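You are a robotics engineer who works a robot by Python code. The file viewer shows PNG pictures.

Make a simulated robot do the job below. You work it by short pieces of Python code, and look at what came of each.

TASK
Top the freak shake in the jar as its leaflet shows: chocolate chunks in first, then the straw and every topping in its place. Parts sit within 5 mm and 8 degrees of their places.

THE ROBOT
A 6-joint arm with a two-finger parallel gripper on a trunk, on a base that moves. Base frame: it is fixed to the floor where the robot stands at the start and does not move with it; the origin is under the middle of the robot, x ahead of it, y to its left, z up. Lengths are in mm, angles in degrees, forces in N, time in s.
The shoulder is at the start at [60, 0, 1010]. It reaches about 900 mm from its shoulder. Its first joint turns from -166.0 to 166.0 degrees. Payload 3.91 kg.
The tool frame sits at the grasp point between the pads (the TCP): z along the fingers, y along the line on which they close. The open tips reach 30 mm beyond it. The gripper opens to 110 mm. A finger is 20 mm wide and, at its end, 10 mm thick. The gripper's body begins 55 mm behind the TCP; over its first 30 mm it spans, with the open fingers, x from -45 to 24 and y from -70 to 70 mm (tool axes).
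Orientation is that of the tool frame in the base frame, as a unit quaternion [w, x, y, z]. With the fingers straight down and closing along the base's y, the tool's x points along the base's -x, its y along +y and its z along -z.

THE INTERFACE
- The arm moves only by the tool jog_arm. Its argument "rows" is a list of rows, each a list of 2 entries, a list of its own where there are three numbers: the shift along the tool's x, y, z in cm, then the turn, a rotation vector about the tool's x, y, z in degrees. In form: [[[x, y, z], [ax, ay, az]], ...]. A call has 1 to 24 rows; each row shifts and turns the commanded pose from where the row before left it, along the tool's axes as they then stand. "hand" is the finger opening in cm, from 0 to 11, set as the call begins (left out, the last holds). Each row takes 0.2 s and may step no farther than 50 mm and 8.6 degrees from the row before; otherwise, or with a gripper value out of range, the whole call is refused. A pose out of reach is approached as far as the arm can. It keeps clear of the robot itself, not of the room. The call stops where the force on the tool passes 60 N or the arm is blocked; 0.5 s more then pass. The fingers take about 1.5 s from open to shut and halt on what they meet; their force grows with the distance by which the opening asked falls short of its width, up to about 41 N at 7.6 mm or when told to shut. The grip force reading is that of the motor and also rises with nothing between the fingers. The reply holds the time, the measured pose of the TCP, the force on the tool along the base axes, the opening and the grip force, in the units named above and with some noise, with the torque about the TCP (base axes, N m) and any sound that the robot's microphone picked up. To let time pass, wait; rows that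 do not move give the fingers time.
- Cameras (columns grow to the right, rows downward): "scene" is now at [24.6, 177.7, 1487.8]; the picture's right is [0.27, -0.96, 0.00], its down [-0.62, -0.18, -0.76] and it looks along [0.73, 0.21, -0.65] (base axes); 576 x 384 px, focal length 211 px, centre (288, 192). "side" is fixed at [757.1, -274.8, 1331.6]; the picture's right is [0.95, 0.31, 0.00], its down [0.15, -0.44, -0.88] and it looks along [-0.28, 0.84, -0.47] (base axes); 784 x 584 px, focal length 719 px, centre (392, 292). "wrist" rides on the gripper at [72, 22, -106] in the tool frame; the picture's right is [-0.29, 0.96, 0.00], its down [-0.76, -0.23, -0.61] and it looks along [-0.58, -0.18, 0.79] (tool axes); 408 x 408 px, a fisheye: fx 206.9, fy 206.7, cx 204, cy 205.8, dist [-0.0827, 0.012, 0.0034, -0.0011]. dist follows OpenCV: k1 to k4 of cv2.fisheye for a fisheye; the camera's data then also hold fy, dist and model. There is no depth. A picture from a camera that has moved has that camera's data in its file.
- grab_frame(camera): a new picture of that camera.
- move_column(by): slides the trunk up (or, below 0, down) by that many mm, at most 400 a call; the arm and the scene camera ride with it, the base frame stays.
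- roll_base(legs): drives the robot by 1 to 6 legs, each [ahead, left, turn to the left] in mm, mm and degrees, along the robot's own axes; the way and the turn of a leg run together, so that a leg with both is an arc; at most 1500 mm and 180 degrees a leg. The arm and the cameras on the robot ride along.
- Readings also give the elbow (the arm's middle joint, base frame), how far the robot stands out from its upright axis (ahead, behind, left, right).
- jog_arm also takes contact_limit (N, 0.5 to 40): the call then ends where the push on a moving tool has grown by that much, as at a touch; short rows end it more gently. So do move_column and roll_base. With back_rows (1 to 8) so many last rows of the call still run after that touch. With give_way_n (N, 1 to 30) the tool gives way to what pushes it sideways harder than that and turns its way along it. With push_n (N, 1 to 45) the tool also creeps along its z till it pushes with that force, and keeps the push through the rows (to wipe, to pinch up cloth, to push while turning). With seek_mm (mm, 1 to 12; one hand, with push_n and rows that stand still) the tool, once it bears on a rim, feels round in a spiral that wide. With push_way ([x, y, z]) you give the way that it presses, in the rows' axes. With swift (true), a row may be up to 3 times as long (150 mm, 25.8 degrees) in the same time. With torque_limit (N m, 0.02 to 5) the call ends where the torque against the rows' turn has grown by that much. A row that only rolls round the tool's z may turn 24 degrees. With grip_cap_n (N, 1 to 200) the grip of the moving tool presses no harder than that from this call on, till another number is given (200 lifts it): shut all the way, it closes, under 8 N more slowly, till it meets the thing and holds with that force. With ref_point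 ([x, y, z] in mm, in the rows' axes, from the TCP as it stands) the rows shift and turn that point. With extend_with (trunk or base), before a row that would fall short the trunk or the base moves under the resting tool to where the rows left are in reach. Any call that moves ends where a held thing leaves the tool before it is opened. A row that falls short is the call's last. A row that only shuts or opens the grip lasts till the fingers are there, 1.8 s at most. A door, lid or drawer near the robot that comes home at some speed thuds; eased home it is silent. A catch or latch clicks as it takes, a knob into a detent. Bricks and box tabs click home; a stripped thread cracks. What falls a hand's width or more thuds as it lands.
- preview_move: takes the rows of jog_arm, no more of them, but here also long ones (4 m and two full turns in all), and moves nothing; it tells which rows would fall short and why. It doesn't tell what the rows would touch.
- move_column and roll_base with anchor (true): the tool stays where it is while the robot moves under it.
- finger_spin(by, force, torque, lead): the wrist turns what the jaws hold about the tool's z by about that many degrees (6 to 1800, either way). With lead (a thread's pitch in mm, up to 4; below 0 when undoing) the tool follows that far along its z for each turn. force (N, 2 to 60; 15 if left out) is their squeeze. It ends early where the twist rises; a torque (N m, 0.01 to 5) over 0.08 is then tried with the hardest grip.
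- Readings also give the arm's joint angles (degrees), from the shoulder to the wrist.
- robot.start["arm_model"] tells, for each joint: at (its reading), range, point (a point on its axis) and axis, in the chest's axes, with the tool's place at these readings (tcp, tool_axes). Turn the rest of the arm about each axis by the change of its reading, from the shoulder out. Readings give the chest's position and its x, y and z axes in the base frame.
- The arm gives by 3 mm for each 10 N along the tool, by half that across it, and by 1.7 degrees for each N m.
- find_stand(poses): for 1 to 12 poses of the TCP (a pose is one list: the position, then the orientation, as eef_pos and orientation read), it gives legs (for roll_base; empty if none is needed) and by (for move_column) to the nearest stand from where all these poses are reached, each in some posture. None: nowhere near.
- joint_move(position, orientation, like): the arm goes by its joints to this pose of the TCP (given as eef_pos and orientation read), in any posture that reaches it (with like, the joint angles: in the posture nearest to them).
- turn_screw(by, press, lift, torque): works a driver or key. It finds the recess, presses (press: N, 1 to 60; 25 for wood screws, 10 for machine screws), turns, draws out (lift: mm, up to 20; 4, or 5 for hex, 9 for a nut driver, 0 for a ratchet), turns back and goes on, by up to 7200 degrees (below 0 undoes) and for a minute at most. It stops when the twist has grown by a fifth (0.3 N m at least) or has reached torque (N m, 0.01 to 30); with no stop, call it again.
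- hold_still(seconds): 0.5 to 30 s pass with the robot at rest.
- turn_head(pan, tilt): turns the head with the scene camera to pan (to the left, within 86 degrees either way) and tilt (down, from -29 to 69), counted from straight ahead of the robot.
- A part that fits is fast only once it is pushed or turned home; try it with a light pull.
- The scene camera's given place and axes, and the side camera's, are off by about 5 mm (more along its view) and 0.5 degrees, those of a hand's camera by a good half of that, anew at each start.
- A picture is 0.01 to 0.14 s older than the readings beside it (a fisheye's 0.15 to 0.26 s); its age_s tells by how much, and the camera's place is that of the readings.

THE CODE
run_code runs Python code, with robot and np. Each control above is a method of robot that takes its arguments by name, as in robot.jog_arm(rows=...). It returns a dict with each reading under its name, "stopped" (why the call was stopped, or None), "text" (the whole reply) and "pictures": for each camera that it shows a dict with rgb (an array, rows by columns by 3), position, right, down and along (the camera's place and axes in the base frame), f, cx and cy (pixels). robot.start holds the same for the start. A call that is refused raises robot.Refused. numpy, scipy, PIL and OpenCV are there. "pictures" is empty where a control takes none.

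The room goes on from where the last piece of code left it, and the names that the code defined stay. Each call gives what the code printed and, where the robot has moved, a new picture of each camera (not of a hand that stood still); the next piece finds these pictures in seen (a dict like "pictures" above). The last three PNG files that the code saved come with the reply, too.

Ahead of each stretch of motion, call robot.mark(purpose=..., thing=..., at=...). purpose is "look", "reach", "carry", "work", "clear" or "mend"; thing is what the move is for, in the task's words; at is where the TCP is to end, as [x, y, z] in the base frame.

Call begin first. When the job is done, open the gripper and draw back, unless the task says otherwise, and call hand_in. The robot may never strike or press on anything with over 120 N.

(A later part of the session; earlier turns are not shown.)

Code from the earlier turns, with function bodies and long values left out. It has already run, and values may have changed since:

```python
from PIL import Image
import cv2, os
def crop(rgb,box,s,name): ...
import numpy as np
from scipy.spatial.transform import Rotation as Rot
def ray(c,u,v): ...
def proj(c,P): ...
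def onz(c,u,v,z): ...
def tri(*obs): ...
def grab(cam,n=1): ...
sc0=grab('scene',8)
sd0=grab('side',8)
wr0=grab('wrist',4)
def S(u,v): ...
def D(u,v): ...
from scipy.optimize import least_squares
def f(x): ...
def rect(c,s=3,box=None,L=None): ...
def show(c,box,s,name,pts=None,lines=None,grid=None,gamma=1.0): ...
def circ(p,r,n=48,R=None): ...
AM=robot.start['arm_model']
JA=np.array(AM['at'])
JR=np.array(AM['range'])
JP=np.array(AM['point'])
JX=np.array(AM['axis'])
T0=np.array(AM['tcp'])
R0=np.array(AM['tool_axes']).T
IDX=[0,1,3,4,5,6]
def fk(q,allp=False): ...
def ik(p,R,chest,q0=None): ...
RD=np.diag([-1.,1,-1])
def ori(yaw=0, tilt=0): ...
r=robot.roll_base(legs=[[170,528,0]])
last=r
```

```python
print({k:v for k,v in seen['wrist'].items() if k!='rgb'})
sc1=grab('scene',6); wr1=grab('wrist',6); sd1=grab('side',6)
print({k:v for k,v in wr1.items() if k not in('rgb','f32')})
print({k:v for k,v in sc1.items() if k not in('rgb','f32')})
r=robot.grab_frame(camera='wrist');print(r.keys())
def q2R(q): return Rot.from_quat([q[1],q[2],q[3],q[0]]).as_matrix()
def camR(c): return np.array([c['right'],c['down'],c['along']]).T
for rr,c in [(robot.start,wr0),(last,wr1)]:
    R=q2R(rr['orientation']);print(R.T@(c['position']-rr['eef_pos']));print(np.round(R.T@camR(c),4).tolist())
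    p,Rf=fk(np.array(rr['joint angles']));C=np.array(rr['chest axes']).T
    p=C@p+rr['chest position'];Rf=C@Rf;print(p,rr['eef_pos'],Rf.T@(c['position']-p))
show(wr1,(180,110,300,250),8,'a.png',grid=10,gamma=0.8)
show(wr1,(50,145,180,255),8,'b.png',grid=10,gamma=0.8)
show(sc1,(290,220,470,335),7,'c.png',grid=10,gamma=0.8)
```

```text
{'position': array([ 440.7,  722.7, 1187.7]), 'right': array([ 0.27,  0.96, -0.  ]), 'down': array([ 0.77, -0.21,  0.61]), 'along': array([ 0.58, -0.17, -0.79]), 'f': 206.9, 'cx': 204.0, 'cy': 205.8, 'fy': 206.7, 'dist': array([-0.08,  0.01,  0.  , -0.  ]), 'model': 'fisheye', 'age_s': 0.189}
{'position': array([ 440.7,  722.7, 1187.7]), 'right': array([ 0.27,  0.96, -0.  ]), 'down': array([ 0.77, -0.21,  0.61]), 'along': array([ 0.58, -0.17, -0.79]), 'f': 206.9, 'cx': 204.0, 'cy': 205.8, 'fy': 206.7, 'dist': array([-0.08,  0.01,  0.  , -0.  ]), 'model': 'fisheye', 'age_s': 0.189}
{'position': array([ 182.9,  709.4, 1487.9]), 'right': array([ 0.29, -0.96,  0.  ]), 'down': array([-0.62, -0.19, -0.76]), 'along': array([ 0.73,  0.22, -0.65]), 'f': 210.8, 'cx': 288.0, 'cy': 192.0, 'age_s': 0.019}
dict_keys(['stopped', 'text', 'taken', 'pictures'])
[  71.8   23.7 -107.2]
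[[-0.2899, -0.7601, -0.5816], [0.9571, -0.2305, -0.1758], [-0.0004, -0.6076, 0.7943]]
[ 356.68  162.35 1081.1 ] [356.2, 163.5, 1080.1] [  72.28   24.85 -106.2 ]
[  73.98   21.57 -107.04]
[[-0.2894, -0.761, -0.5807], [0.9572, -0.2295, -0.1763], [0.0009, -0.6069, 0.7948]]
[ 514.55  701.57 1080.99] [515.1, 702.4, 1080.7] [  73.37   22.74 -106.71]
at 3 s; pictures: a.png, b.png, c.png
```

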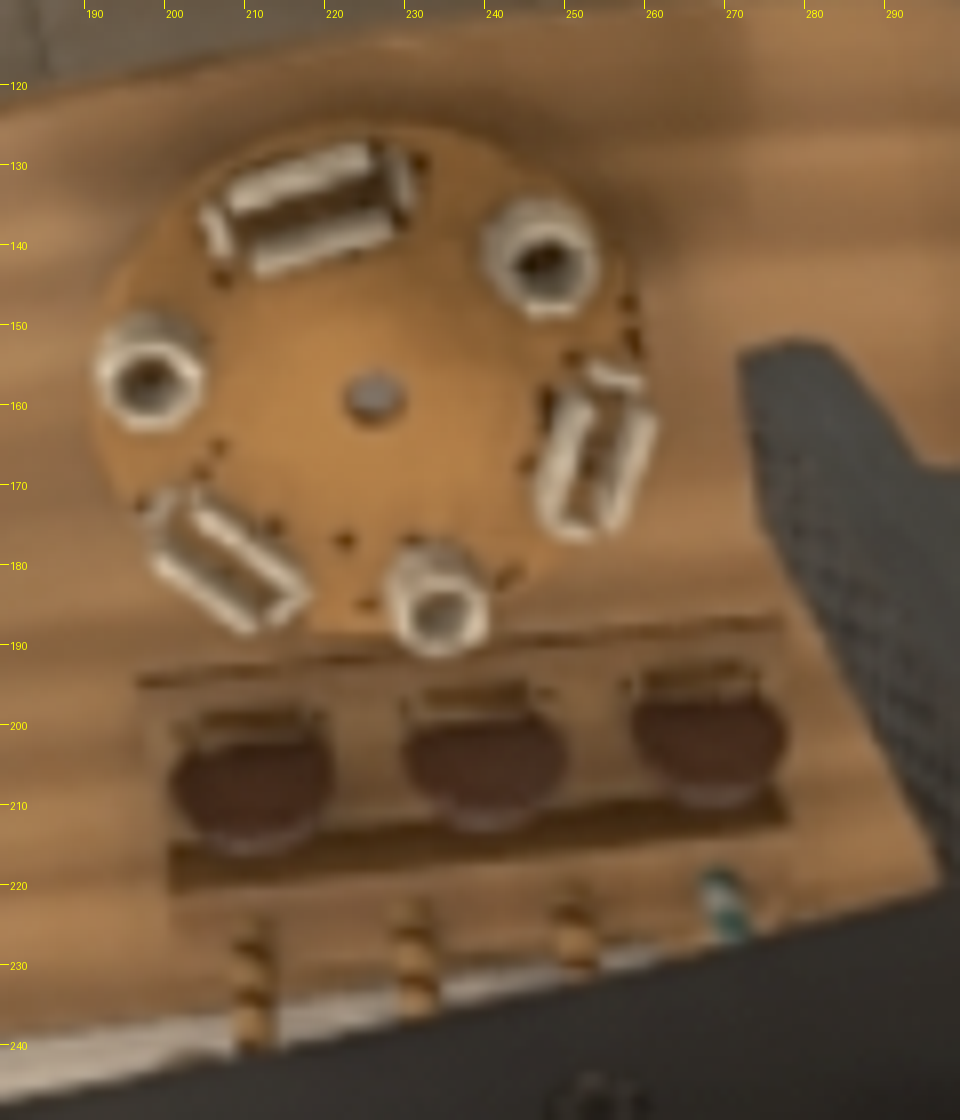

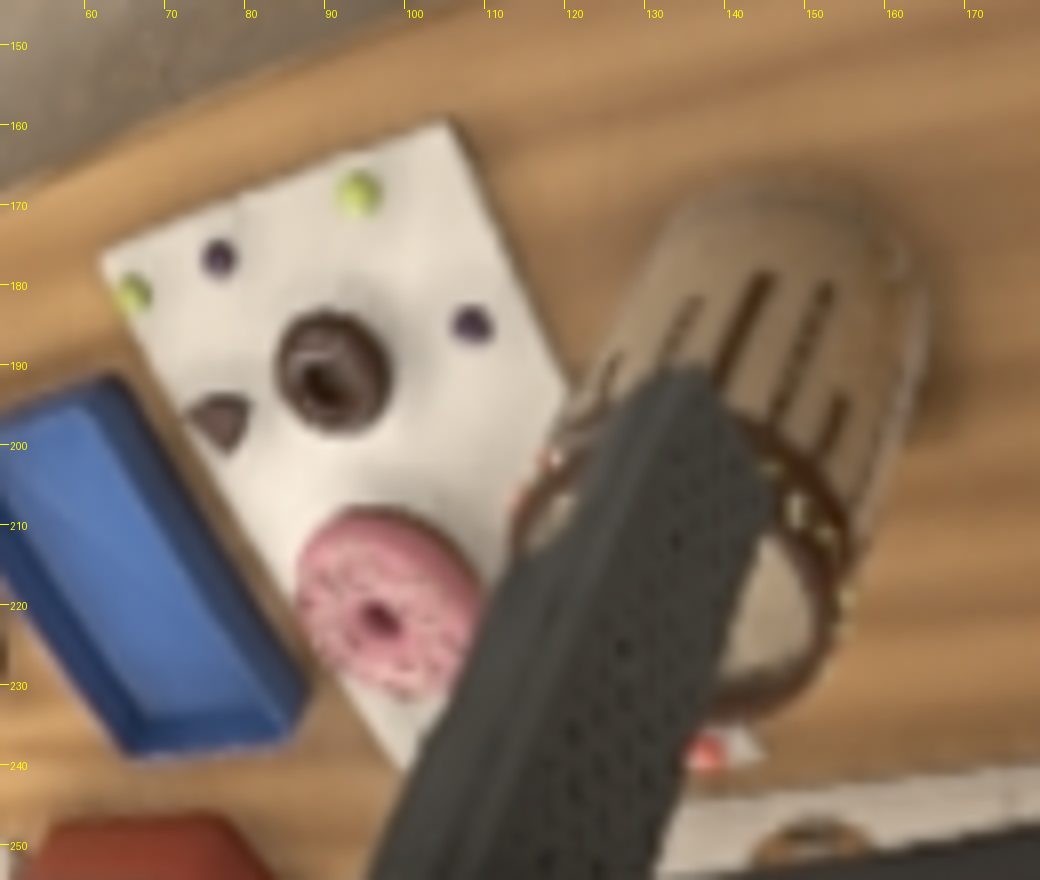

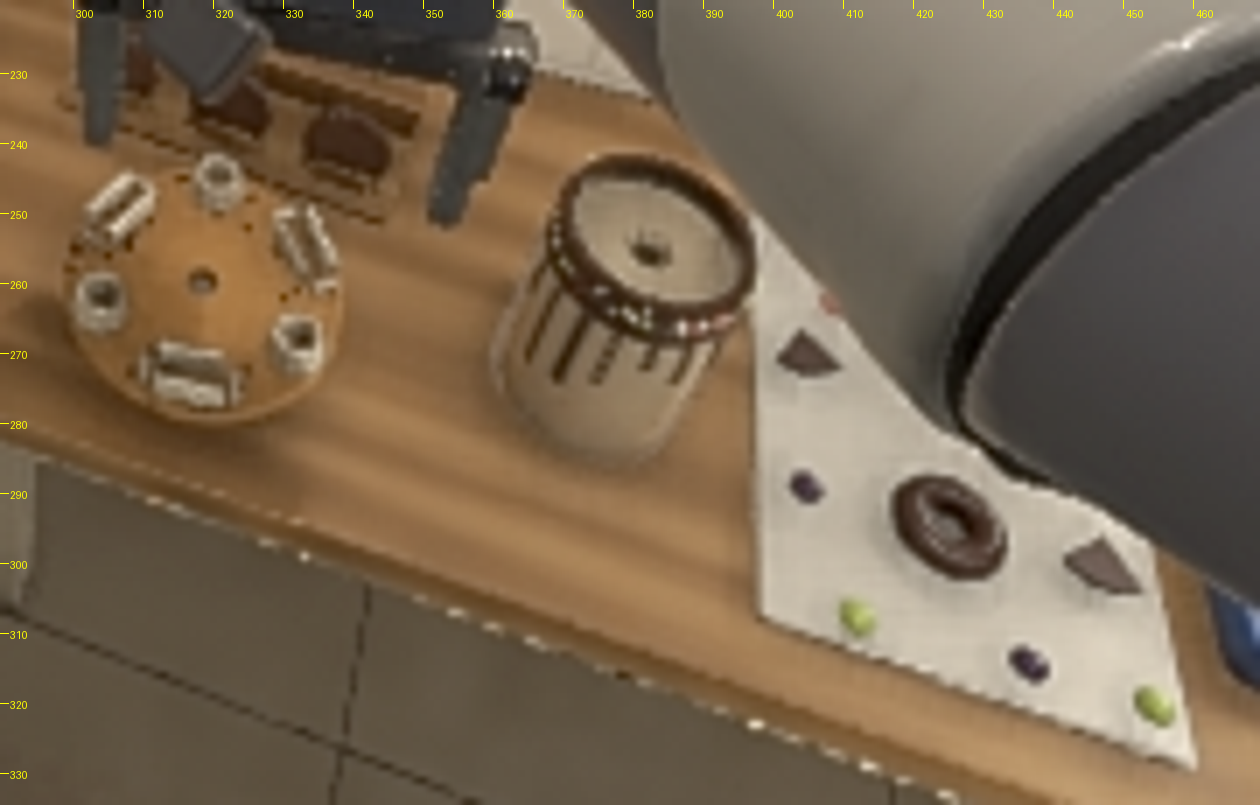

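```python
def V(c,x0,y0,s): return lambda u,v:(c,x0+u/s-.5,y0+v/s-.5)
Wa=V(wr1,180,110,8);Wb=V(wr1,50,145,8);Sc=V(sc1,290,220,7);Db=V(sd0,440,150,5);Dc=V(sd0,350,380,5)
T={}
for n,o in [('sockA(far)',[Wa(438,612),Sc(220,177),Db(503,636)]),('sockB(left)',[Wa(548,268),Sc(100,293),Db(256,543)]),('sockC',[Wa(149,386),Sc(300,338),S(238,671)]),('hole',[Wa(374,398),Sc(203,281),S(195,644)]),
 ('green1',[Wb(358,193),Sc(857,616),Dc(296,128)]),('green2',[Wb(131,293),Sc(1153,705),Dc(132,424)]),('purp1',[Wb(472,325),Sc(806,486),Dc(528,135)]),('purp2',[Wb(219,257),Sc(1029,664),Dc(210,296)]),
 ('trayc1',[Wb(446,119),Sc(760,615),Dc(312,57)]),('trayc2',[Wb(100,257),Sc(1197,768),Dc(40,467)]),('jar',[Sc(654,236),Db(313,697),S(468,572)]),('oreo1top',[Wa(253,850),Db(708,785)]),('oreo2top',[Wa(487,825),Db(762,688)]),('oreo3top',[Wa(712,800),Db(815,603)]),('rackc',[Wa(138,682),Sc(385,220),Db(570,972)]),('strawfoot',[Wa(716,875),Db(990,700)]),('waf1foot',[Wa(250,925),Db(885,917)])]:
    T[n]=tri(*o);print(n,*T[n])
c=(T['sockA(far)'][0]+T['sockB(left)'][0]+T['sockC'][0])/3;print(c,[np.linalg.norm(T[k][0]-c) for k in('sockA(far)','sockB(left)','sockC')])
show(sd1,(450,240,570,340),10,'a.png',grid=10,gamma=0.7)
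show(sc0,(180,180,240,225),16,'b.png',grid=10,gamma=0.7)
show(wr0,(340,140,408,230),12,'c.png',grid=10,gamma=0.7)
```

```text
sockA(far) [664.35 725.57 839.75] [4.1, 4.2, 0.3]
sockB(left) [580.04 769.29 838.98] [4.5, 4.6, 0.8]
sockC [581.91 674.07 844.99] [4.3, 3.1, 1.9]
hole [604.92 722.92 833.99] [4.3, 4.1, 0.7]
green1 [551.56 417.47 791.62] [1.6, 2.1, 1.5]
green2 [549.21 302.58 791.9 ] [1.0, 1.8, 1.6]
purp1 [606.76 432.76 791.78] [1.5, 2.3, 1.5]
purp2 [551.74 349.69 791.56] [0.7, 1.5, 1.6]
trayc1 [543.29 455.85 784.94] [2.1, 2.3, 0.8]
trayc2 [532.38 289.12 785.43] [1.6, 0.5, 1.5]
jar [637.35 534.28 910.21] [0.4, 1.2, 0.9]
oreo1top [731.63 656.84 835.26] [0.5, 0.5]
oreo2top [741.14 722.19 835.26] [0.9, 0.9]
oreo3top [751.91 787.71 834.2 ] [1.4, 1.4]
rackc [702.84 634.14 782.42] [3.9, 5.0, 1.7]
strawfoot [808.17 792.06 806.65] [1.9, 1.9]
waf1foot [783.96 643.46 808.64] [1.3, 1.3]
[608.77 722.98 841.24] [np.float64(55.664916099939745), np.float64(54.54656836785151), np.float64(55.92426303048588)]
at 3 s; pictures: a.png, b.png, c.png
```

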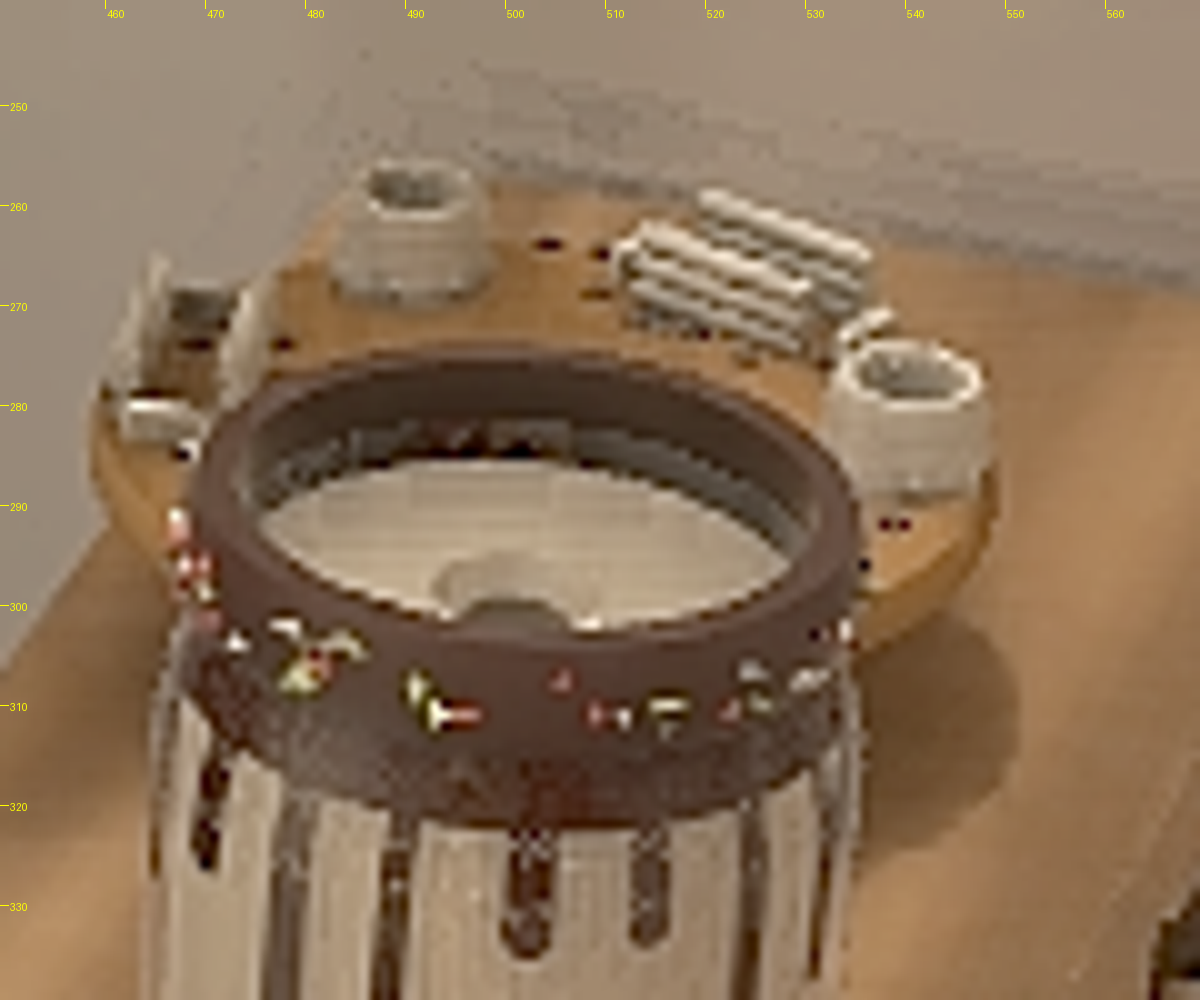

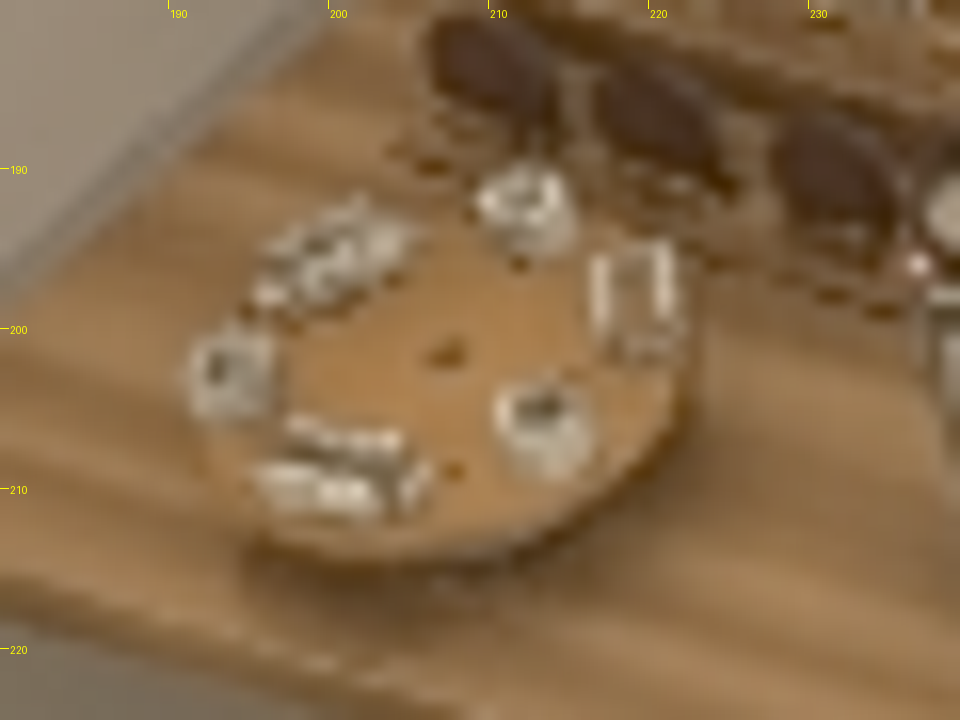

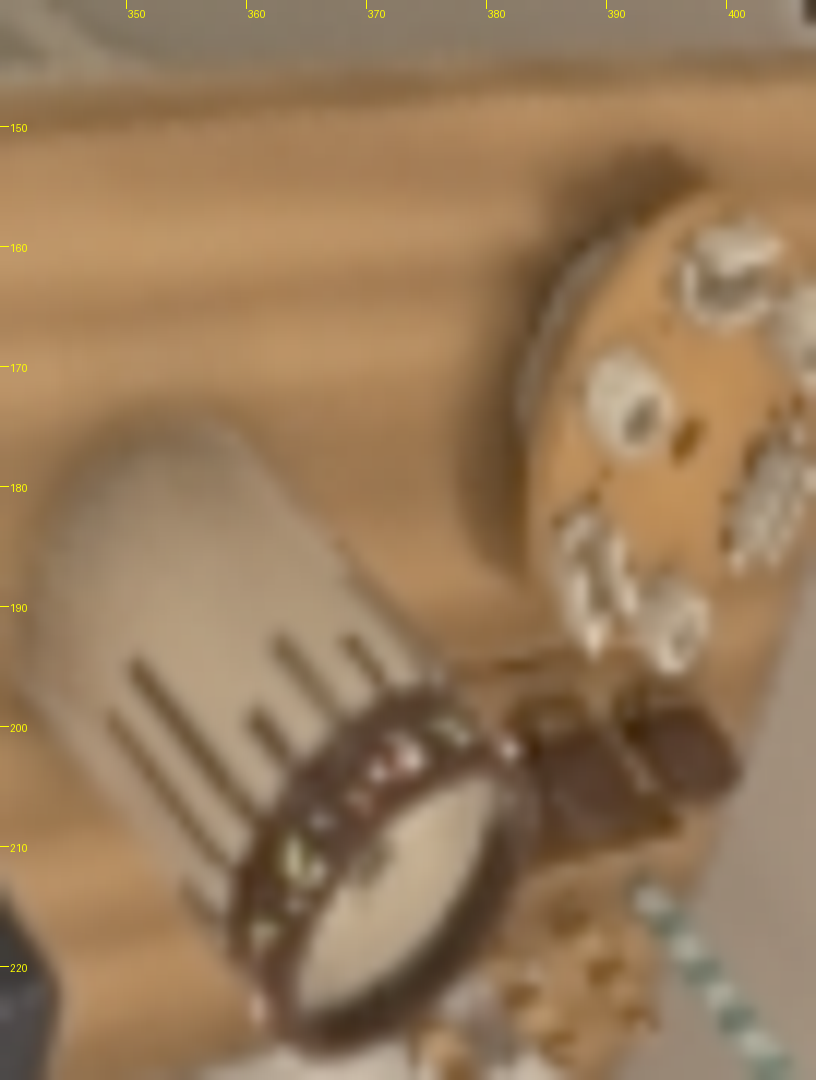

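```python
from scipy.spatial.transform import Slerp
U_,_,Vt_=np.linalg.svd(RD.T@camR(wr0));RTC=U_@Vt_
TTC=np.array([72.3,22.0,-106.3])
LOG=[]
def toolpose(c):
    U_,_,Vt_=np.linalg.svd(camR(c));R=U_@Vt_@RTC.T
    return np.array(c['position'])-R@TTC,R
def pose():
    c=robot.grab_frame(camera='wrist')['pictures']['wrist'];return toolpose(c)
def ang(R): return np.degrees(np.linalg.norm(Rot.from_matrix(R).as_rotvec()))
def plan(p0,R0,wps,step=45.,rstep=8.0,rnd=25.,ease=True):
    # wps: list of (p,R); corners are rounded, speed eases in and out
    Ps=[np.array(p0,float)]+[np.array(w[0],float) for w in wps]
    Rs=[R0]
    for w in wps: Rs.append(Rs[-1] if w[1] is None else w[1])
    L=[max(np.linalg.norm(Ps[i+1]-Ps[i]),ang(Rs[i].T@Rs[i+1])*step/rstep,1e-3) for i in range(len(wps))]
    s=np.r_[0,np.cumsum(L)];N=600;t=np.linspace(0,s[-1],N)
    X=np.stack([np.interp(t,s,[p[k] for p in Ps]) for k in range(3)],1)
    sl=Slerp(s,Rot.from_matrix(Rs))
    if rnd>0 and len(wps)>1:
        w=int(rnd/s[-1]*N);Y=X.copy()
        for i in range(N):
            k=min(w,i,N-1-i);Y[i]=X[i-k:i+k+1].mean(0)
        X=Y
    n=int(np.ceil(s[-1]/step))
    if ease and s[-1]>step*0.4:
        n=max(1,int(np.ceil(s[-1]/step-1.0)));wts=np.r_[0.6,np.ones(n),0.4]
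    else: wts=np.ones(max(n,1))
    tt=np.minimum(np.cumsum(wts)/wts.sum()*s[-1],s[-1])
    return [(np.array([np.interp(a,t,X[:,k]) for k in range(3)]),sl(a).as_matrix()) for a in tt]
def torows(p0,R0,path):
    rows=[];p,R=p0,R0
    for q,Q in path:
        rows.append([[round(float(x),4) for x in R.T@(q-p)/10],[round(float(x),3) for x in np.degrees(Rot.from_matrix(R.T@Q).as_rotvec())]]);p,R=q,Q
    return rows
def rep(r):
    global last
    last=r;c=robot.grab_frame(camera='wrist')['pictures']['wrist'];p,R=toolpose(c)
    LOG.append((np.array(r['eef_pos']),p,R))
    print('t',r['clock'],'stop',r['stopped'],'| tcp',p,'read',r['eef_pos'],'F',r['force'],'T',r['wrist_torque'],'w',r['grip_width'],'gf',r['grasp_force'],'q',r['joint angles'],'ch',r['chest position'][2])
    ex=[l for l in r['text'].split('\n') if l.split(':')[0] not in robot.start]
    if ex: print(ex)
    return p,R
def go(wps,hand=None,step=45.,rstep=8.0,rnd=25.,ease=True,still=0,dry=False,start=None,**kw):
    p0,R0=start or pose()
    rows=torows(p0,R0,plan(p0,R0,wps,step,rstep,rnd,ease))+[[[0,0,0],[0,0,0]]]*still
    if dry:
        print(len(rows),robot.preview_move(rows=rows[:24])['text']);return
    if hand is not None: kw['hand']=hand/10.
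    while rows:
        r=robot.jog_arm(rows=rows[:24],**kw);rows=rows[24:]
        if r['stopped']: break
    p,R=rep(r)
    tR=[w[1] for w in wps if w[1] is not None]
    print('   err',p-np.array(wps[-1][0]),'rot',np.degrees(Rot.from_matrix(R@(tR[-1] if tR else R0).T).as_rotvec()))
    return r
tgt=([879,597,1025],ori(-4,50))
go([tgt],dry=True)
robot.mark(purpose='look',thing='leaflet',at=tgt[0])
r=go([tgt])
wl=grab('wrist',8)
Image.fromarray(rect(wl)).save('a.png')
show(wl,(0,0,408,260),3,'b.png')
```

```text
10 every row is in reach
t 6.2 stop None | tcp [ 879.15  597.81 1026.38] read [878.9, 598.2, 1025.8] F [0.2, 0.8, -0.3] T [-0.02, 0.03, 0.01] w 110.2 gf 0.0 q [-7.4, 38.9, 0.0, 73.2, -28.1, 20.8, 34.8] ch 1009.0
["joints allow a turn about the tool's z of: [140.0, -200.0]"]
   err [0.15 0.81 1.38] rot [-0.07 -0.09 -0.05]
at 6 s; pictures: scene, wrist, side, a.png, b.png
```

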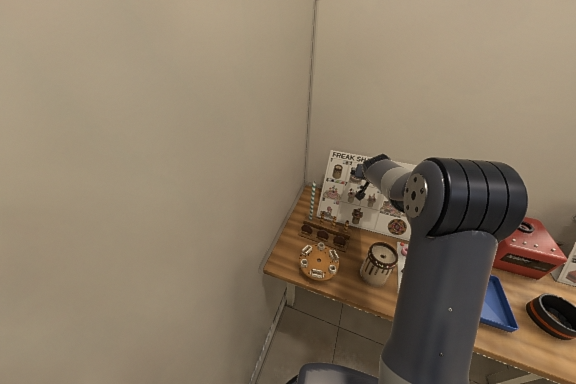

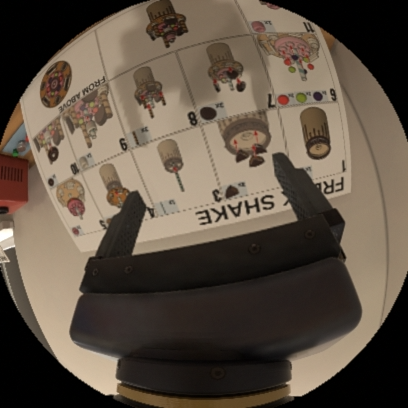

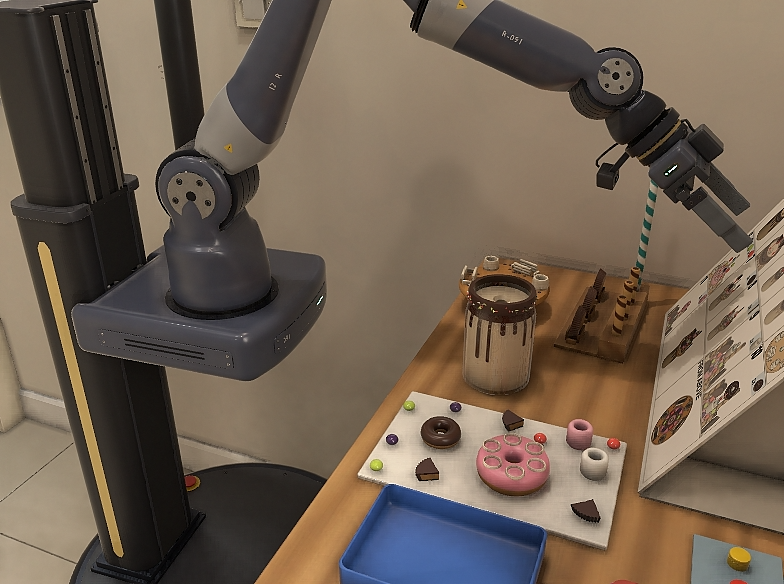

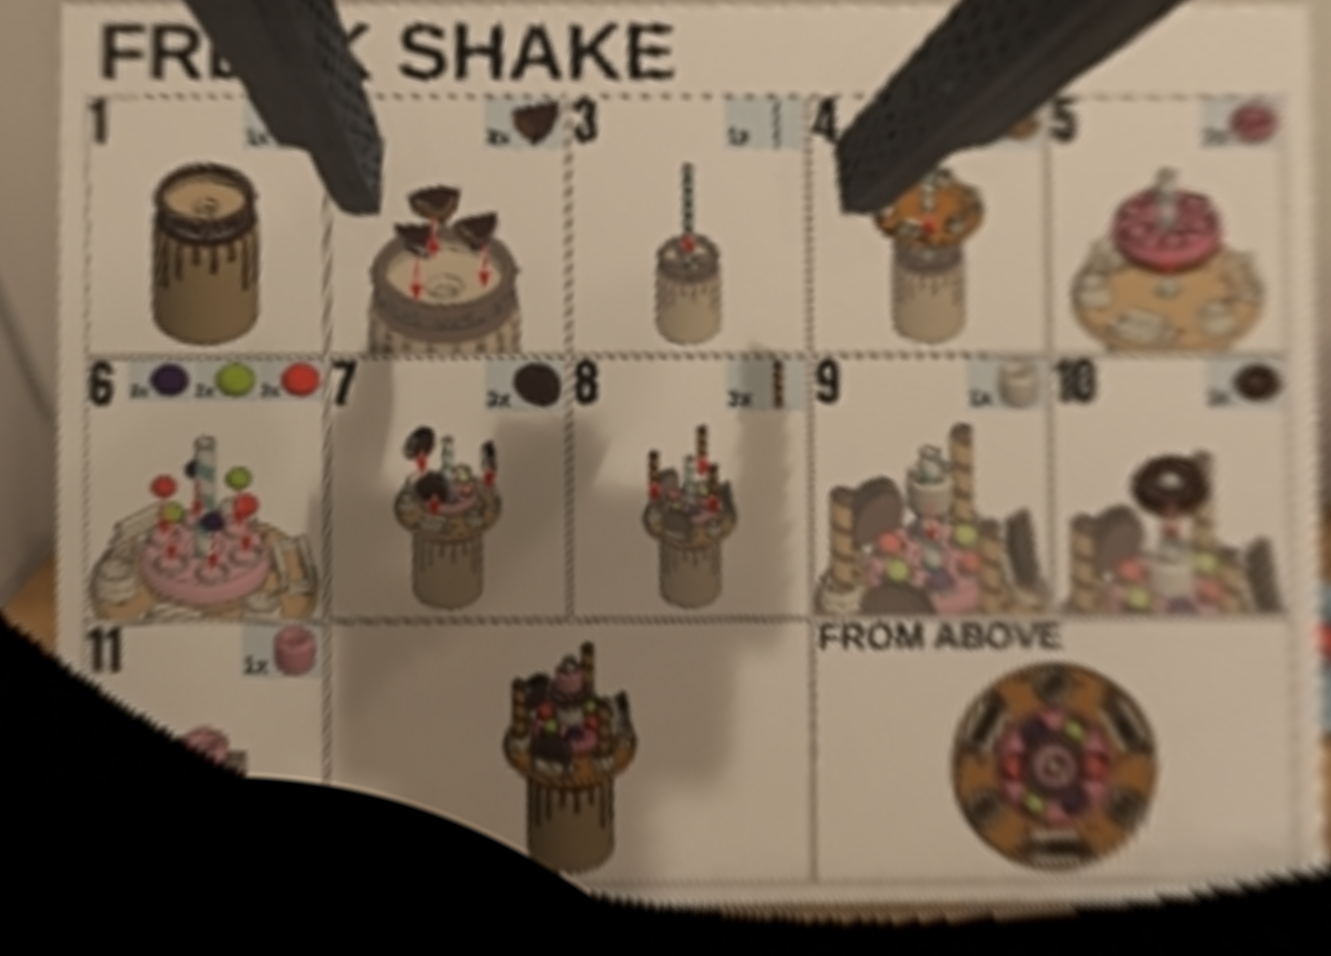

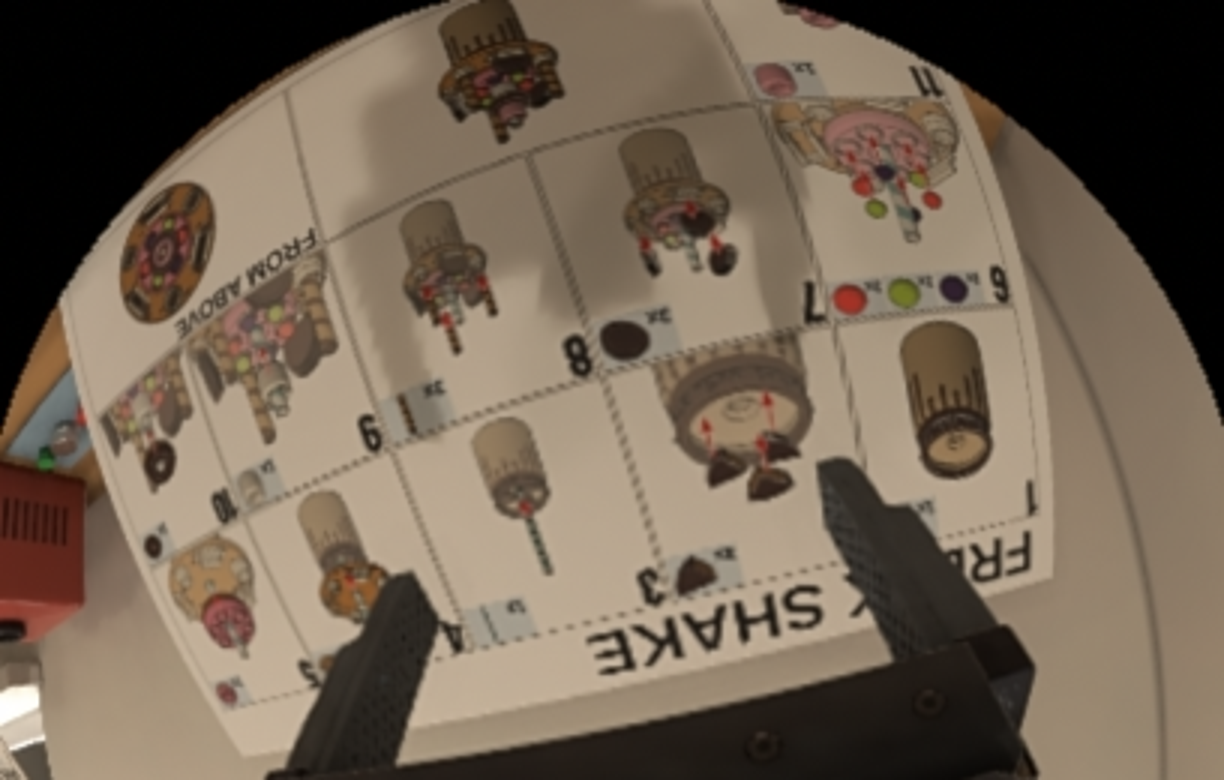

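```python
def enh(a,g=0.7): 
    a=(a/255.)**g; b=cv2.GaussianBlur(a,(0,0),7); return np.clip((a+1.2*(a-b))*255,0,255).astype(np.uint8)
Image.fromarray(enh(rect(wl,8,(20,20,250,115)))).save('a.png')
Image.fromarray(enh(rect(wl,6,(15,105,260,200)))).save('b.png')
Image.fromarray(enh(rect(wl,6,(140,105,425,290)))).save('c.png')
```

```text
at 6 s; pictures: a.png, b.png, c.png
```

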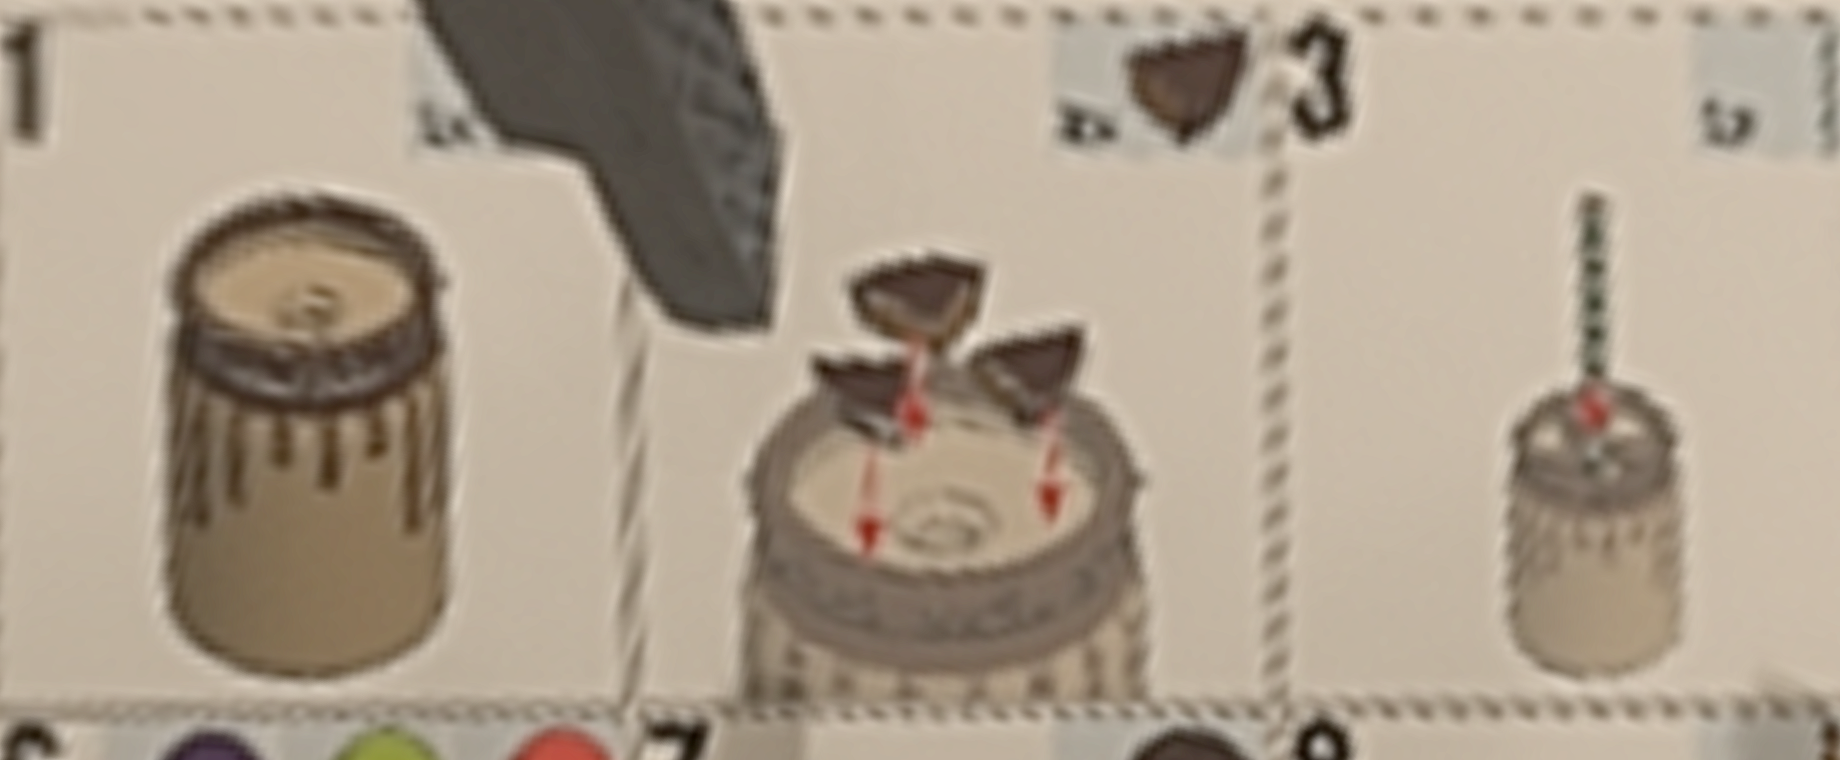

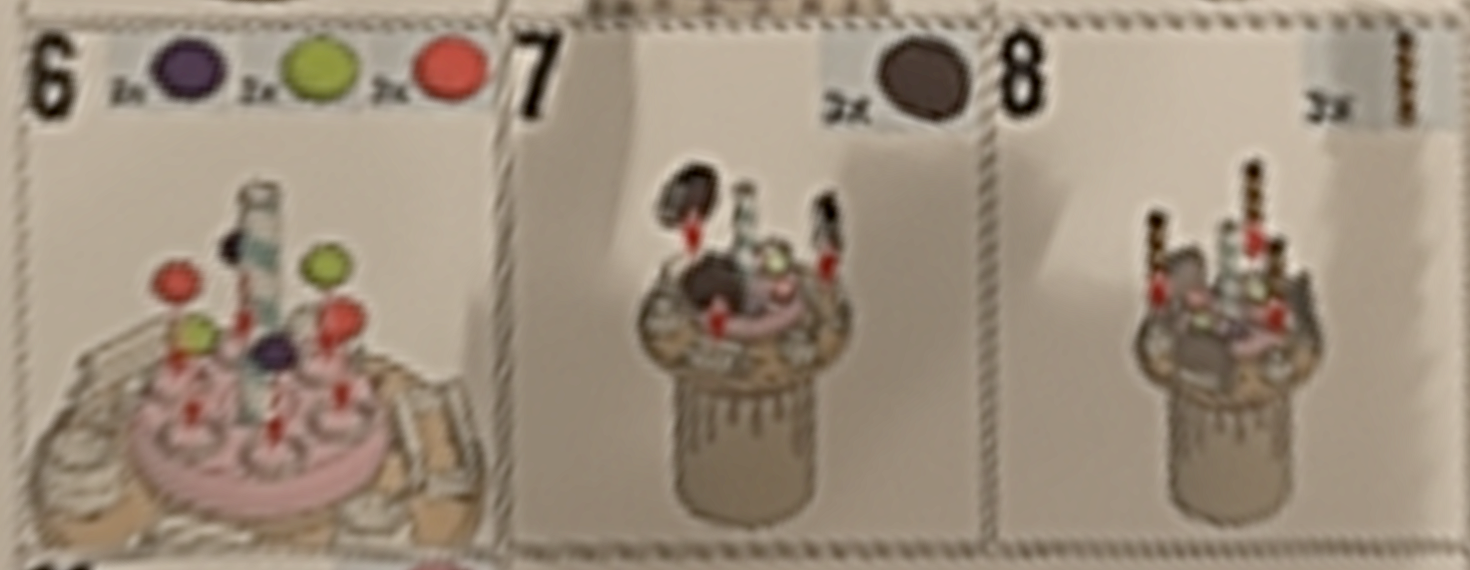

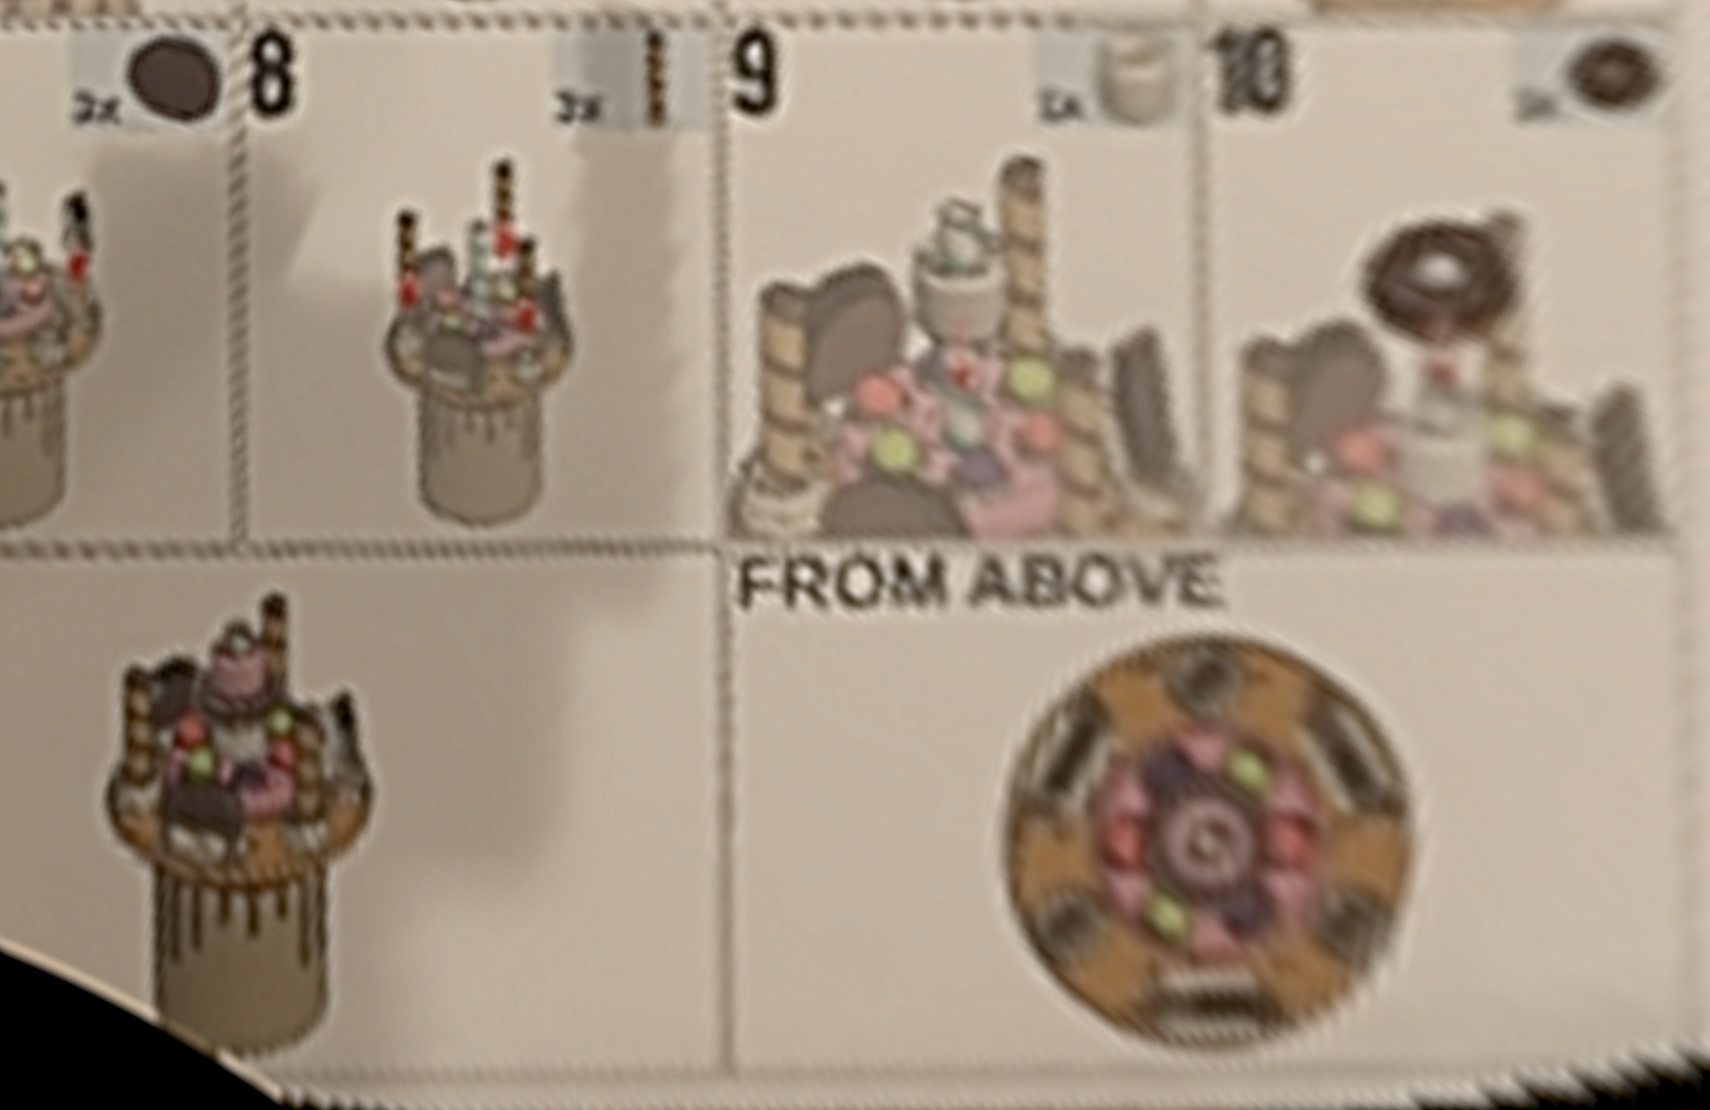

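```python
CH={}
for n,pts in {'A':[(868,200),(790,150),(792,228)],'B':[(444,460),(400,390),(333,468)],'C':[(1213,598),(1105,623),(1252,688)]}.items():
    q=[onz(*Dc(*p),795) for p in pts];b=(q[1]+q[2])/2-q[0]
    print(n,q,np.linalg.norm(q[1]-q[0]),np.linalg.norm(q[2]-q[0]),np.linalg.norm(q[2]-q[1]),'bisector',np.degrees(np.arctan2(b[1],b[0])))
print(onz(*Dc(444,460),795),proj(sd0,onz(*Dc(444,460),795)-[0,0,10]),Dc(443,498)[1:])
def top(c,z,cx,cy,half,s,name=None,pts=None,lines=None,gamma=0.8,grid=10,hy=None):
    # top view: picture up = +x, picture left = +y
    from PIL import ImageDraw
    hy=hy or half
    xs=cx+half-np.arange(int(2*half*s))/s;ys=cy+hy-np.arange(int(2*hy*s))/s
    Y,X=np.meshgrid(ys,xs);q=proj(c,np.stack([X,Y,0*X+z],-1).reshape(-1,3)).reshape(X.shape+(2,)).astype(np.float32)
    a=cv2.remap(c['rgb'],q[...,0],q[...,1],cv2.INTER_CUBIC);im=Image.fromarray((255*(a/255.)**gamma).astype(np.uint8));d=ImageDraw.Draw(im)
    T=lambda p:((cy+hy-p[1])*s,(cx+half-p[0])*s)
    for x in range(int((cx-half)//grid+1)*grid,int(cx+half),grid):
        v=T((x,0))[1];d.line([(0,v),(8,v)],fill=(0,0,255));d.text((10,v-5),str(x),fill=(0,0,255))
    for y in range(int((cy-hy)//grid+1)*grid,int(cy+hy),grid):
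        v=T((0,y))[0];d.line([(v,0),(v,8)],fill=(0,0,255));d.text((v-8,10),str(y),fill=(0,0,255))
    for p in ([] if pts is None else np.atleast_2d(pts)):
        a,b=T(p);d.line([(a-6,b),(a+6,b)],fill=(0,255,255));d.line([(a,b-6),(a,b+6)],fill=(0,255,255))
    for L in lines or []: d.line([T(p) for p in L],fill=(0,255,0))
    if name: im.save(name)
    return im
top(sd0,795,680,370,160,4,'a.png',grid=20,hy=130)
J=np.array([637.3,534.3,910])
show(sd0,(450,260,550,400),8,'b.png',lines=[circ(J,42),circ(J,36.8),circ(J-[0,0,14],10.5),circ(J-[0,0,14],36.8),circ(J-[0,0,128],44)])
```

```text
A [array([690.04, 427.41, 795.  ]), array([668.86, 440.95, 795.  ]), array([674.69, 411.18, 795.  ])] 25.143652420297563 22.33485682441823 30.335229671830103 bisector -175.8063479122738
B [array([617.28, 308.38, 795.  ]), array([602.13, 327.17, 795.  ]), array([595.15, 298.43, 795.  ])] 24.14102252256527 24.26098715150966 29.577424031719143 bisector 166.65983318609162
C [array([778.85, 318.15, 795.  ]), array([758.42, 303.94, 795.  ]), array([788.28, 294.97, 795.  ])] 24.891799480485755 25.021774889497163 31.176207330865243 bisector -106.40913753451791
[617.28 308.38 795.  ] [[437.98 478.53]] (438.1, 479.1)
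at 6 s; pictures: a.png, b.png
```

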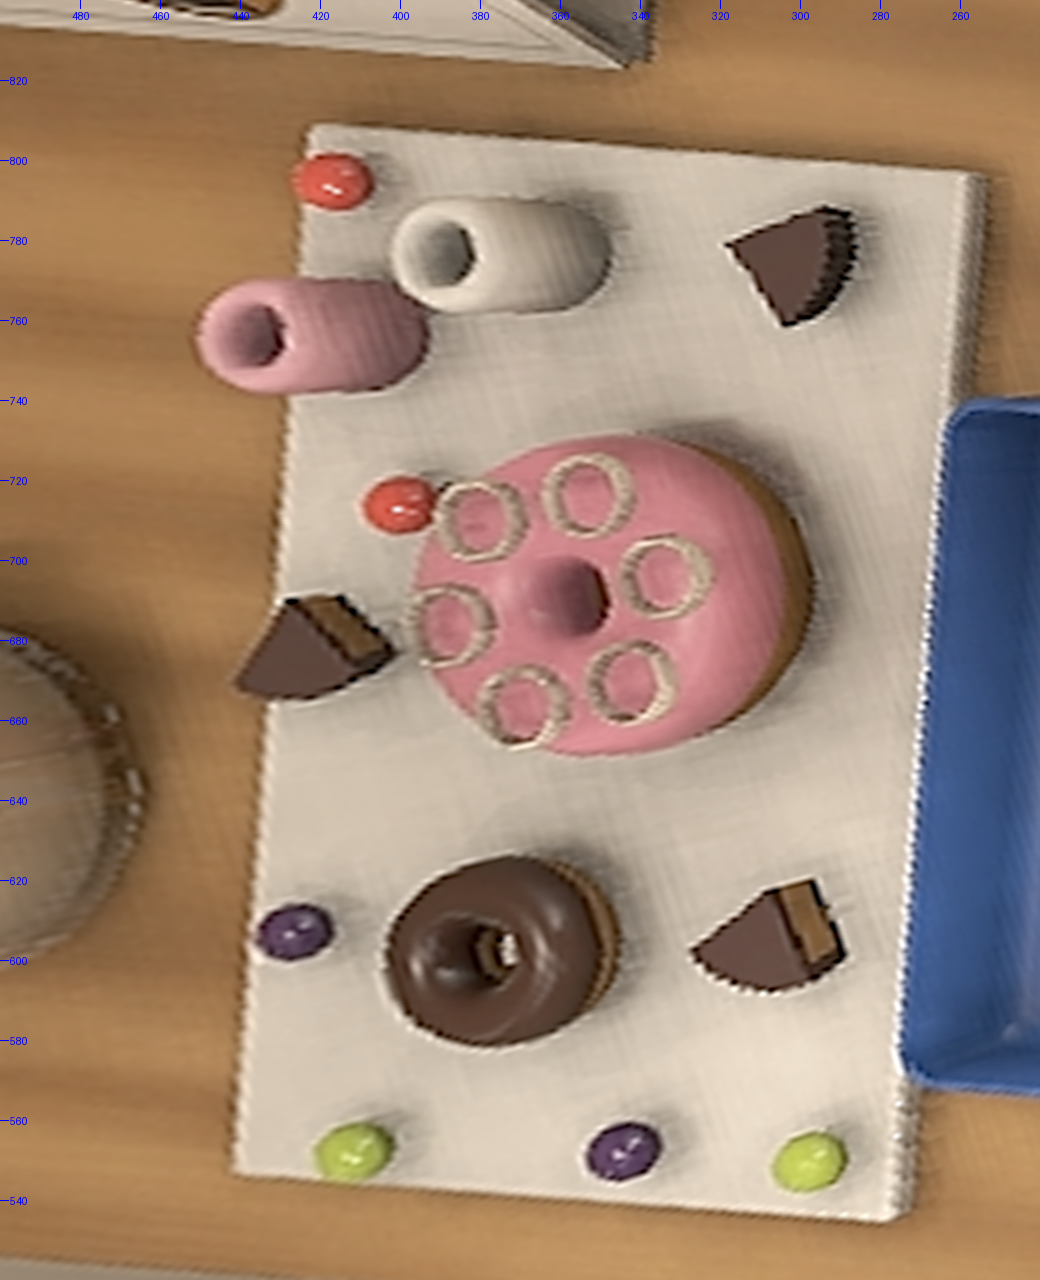

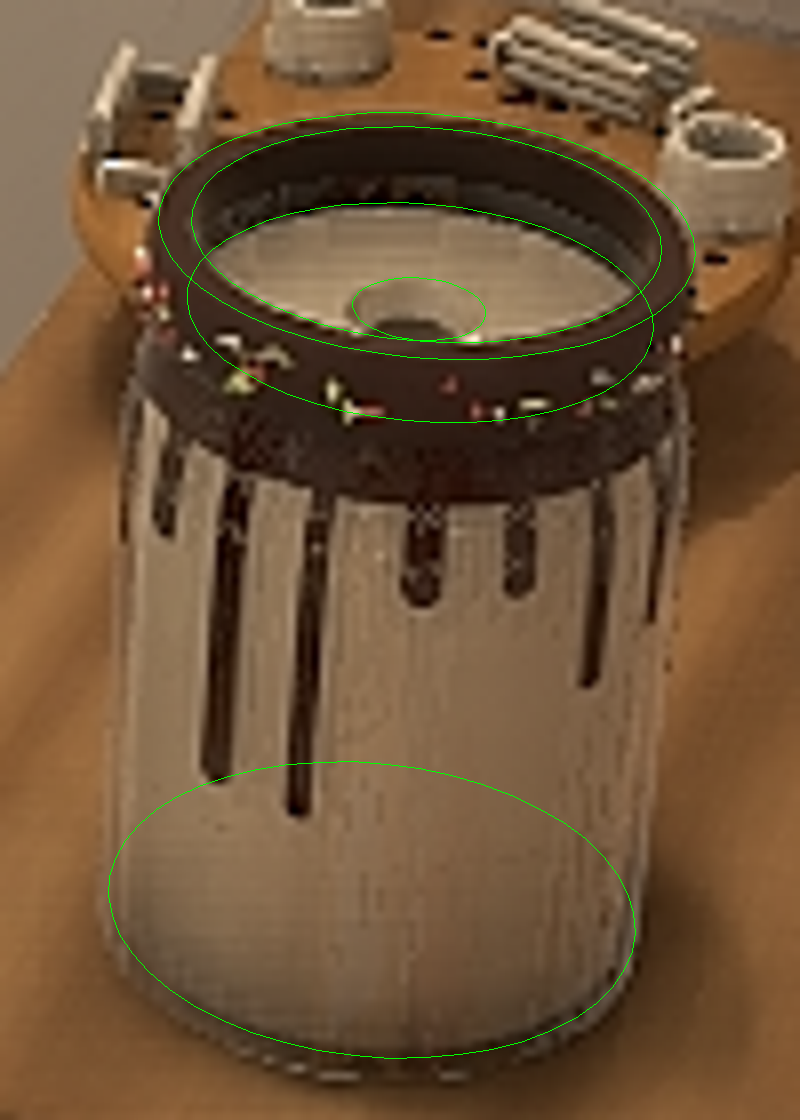

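```python
def fingers(p,R,w,L=30):
    out=[]
    for s in(-1,1):
        a,b=s*w/2,s*(w/2+10)
        for loop in ([(10,a,30),(10,b,30),(-10,b,30),(-10,a,30),(10,a,30)],[(10,a,30),(10,a,30-L)],[(-10,a,30),(-10,a,30-L)],[(10,b,30),(10,b,30-L)]):
            out.append(np.array(loop,float)@R.T+p)
    return out
p,R=toolpose(wr0)
ims=[]
for c in (wr0,wl):
    p,R=toolpose(c)
    ims+= [show(c,(105,175,165,255),9,None,lines=fingers(p,R,110.2),grid=10,gamma=0.5),show(c,(260,140,320,220),9,None,lines=fingers(p,R,110.2),grid=10,gamma=0.5)]
def tile(ims,n,name):
    w=max(i.width for i in ims);h=max(i.height for i in ims);o=Image.new('RGB',(w*n,h*((len(ims)+n-1)//n)))
    for k,i in enumerate(ims): o.paste(i,(k%n*w,k//n*h))
    o.save(name)
tile(ims,2,'a.png')
sd2=grab('side',4)
ims=[]
for c,w,b in((sd0,wr0,(0,160,180,340)),(sd1,wr1,(400,70,490,160)),(sd2,wl,(670,170,760,260))):
    p,R=toolpose(w);ims.append(show(c,b,720//(b[2]-b[0]),None,lines=fingers(p,R,110.2),grid=10,gamma=0.7))
tile(ims,2,'b.png')
```

```text
at 6 s; pictures: a.png, b.png
```

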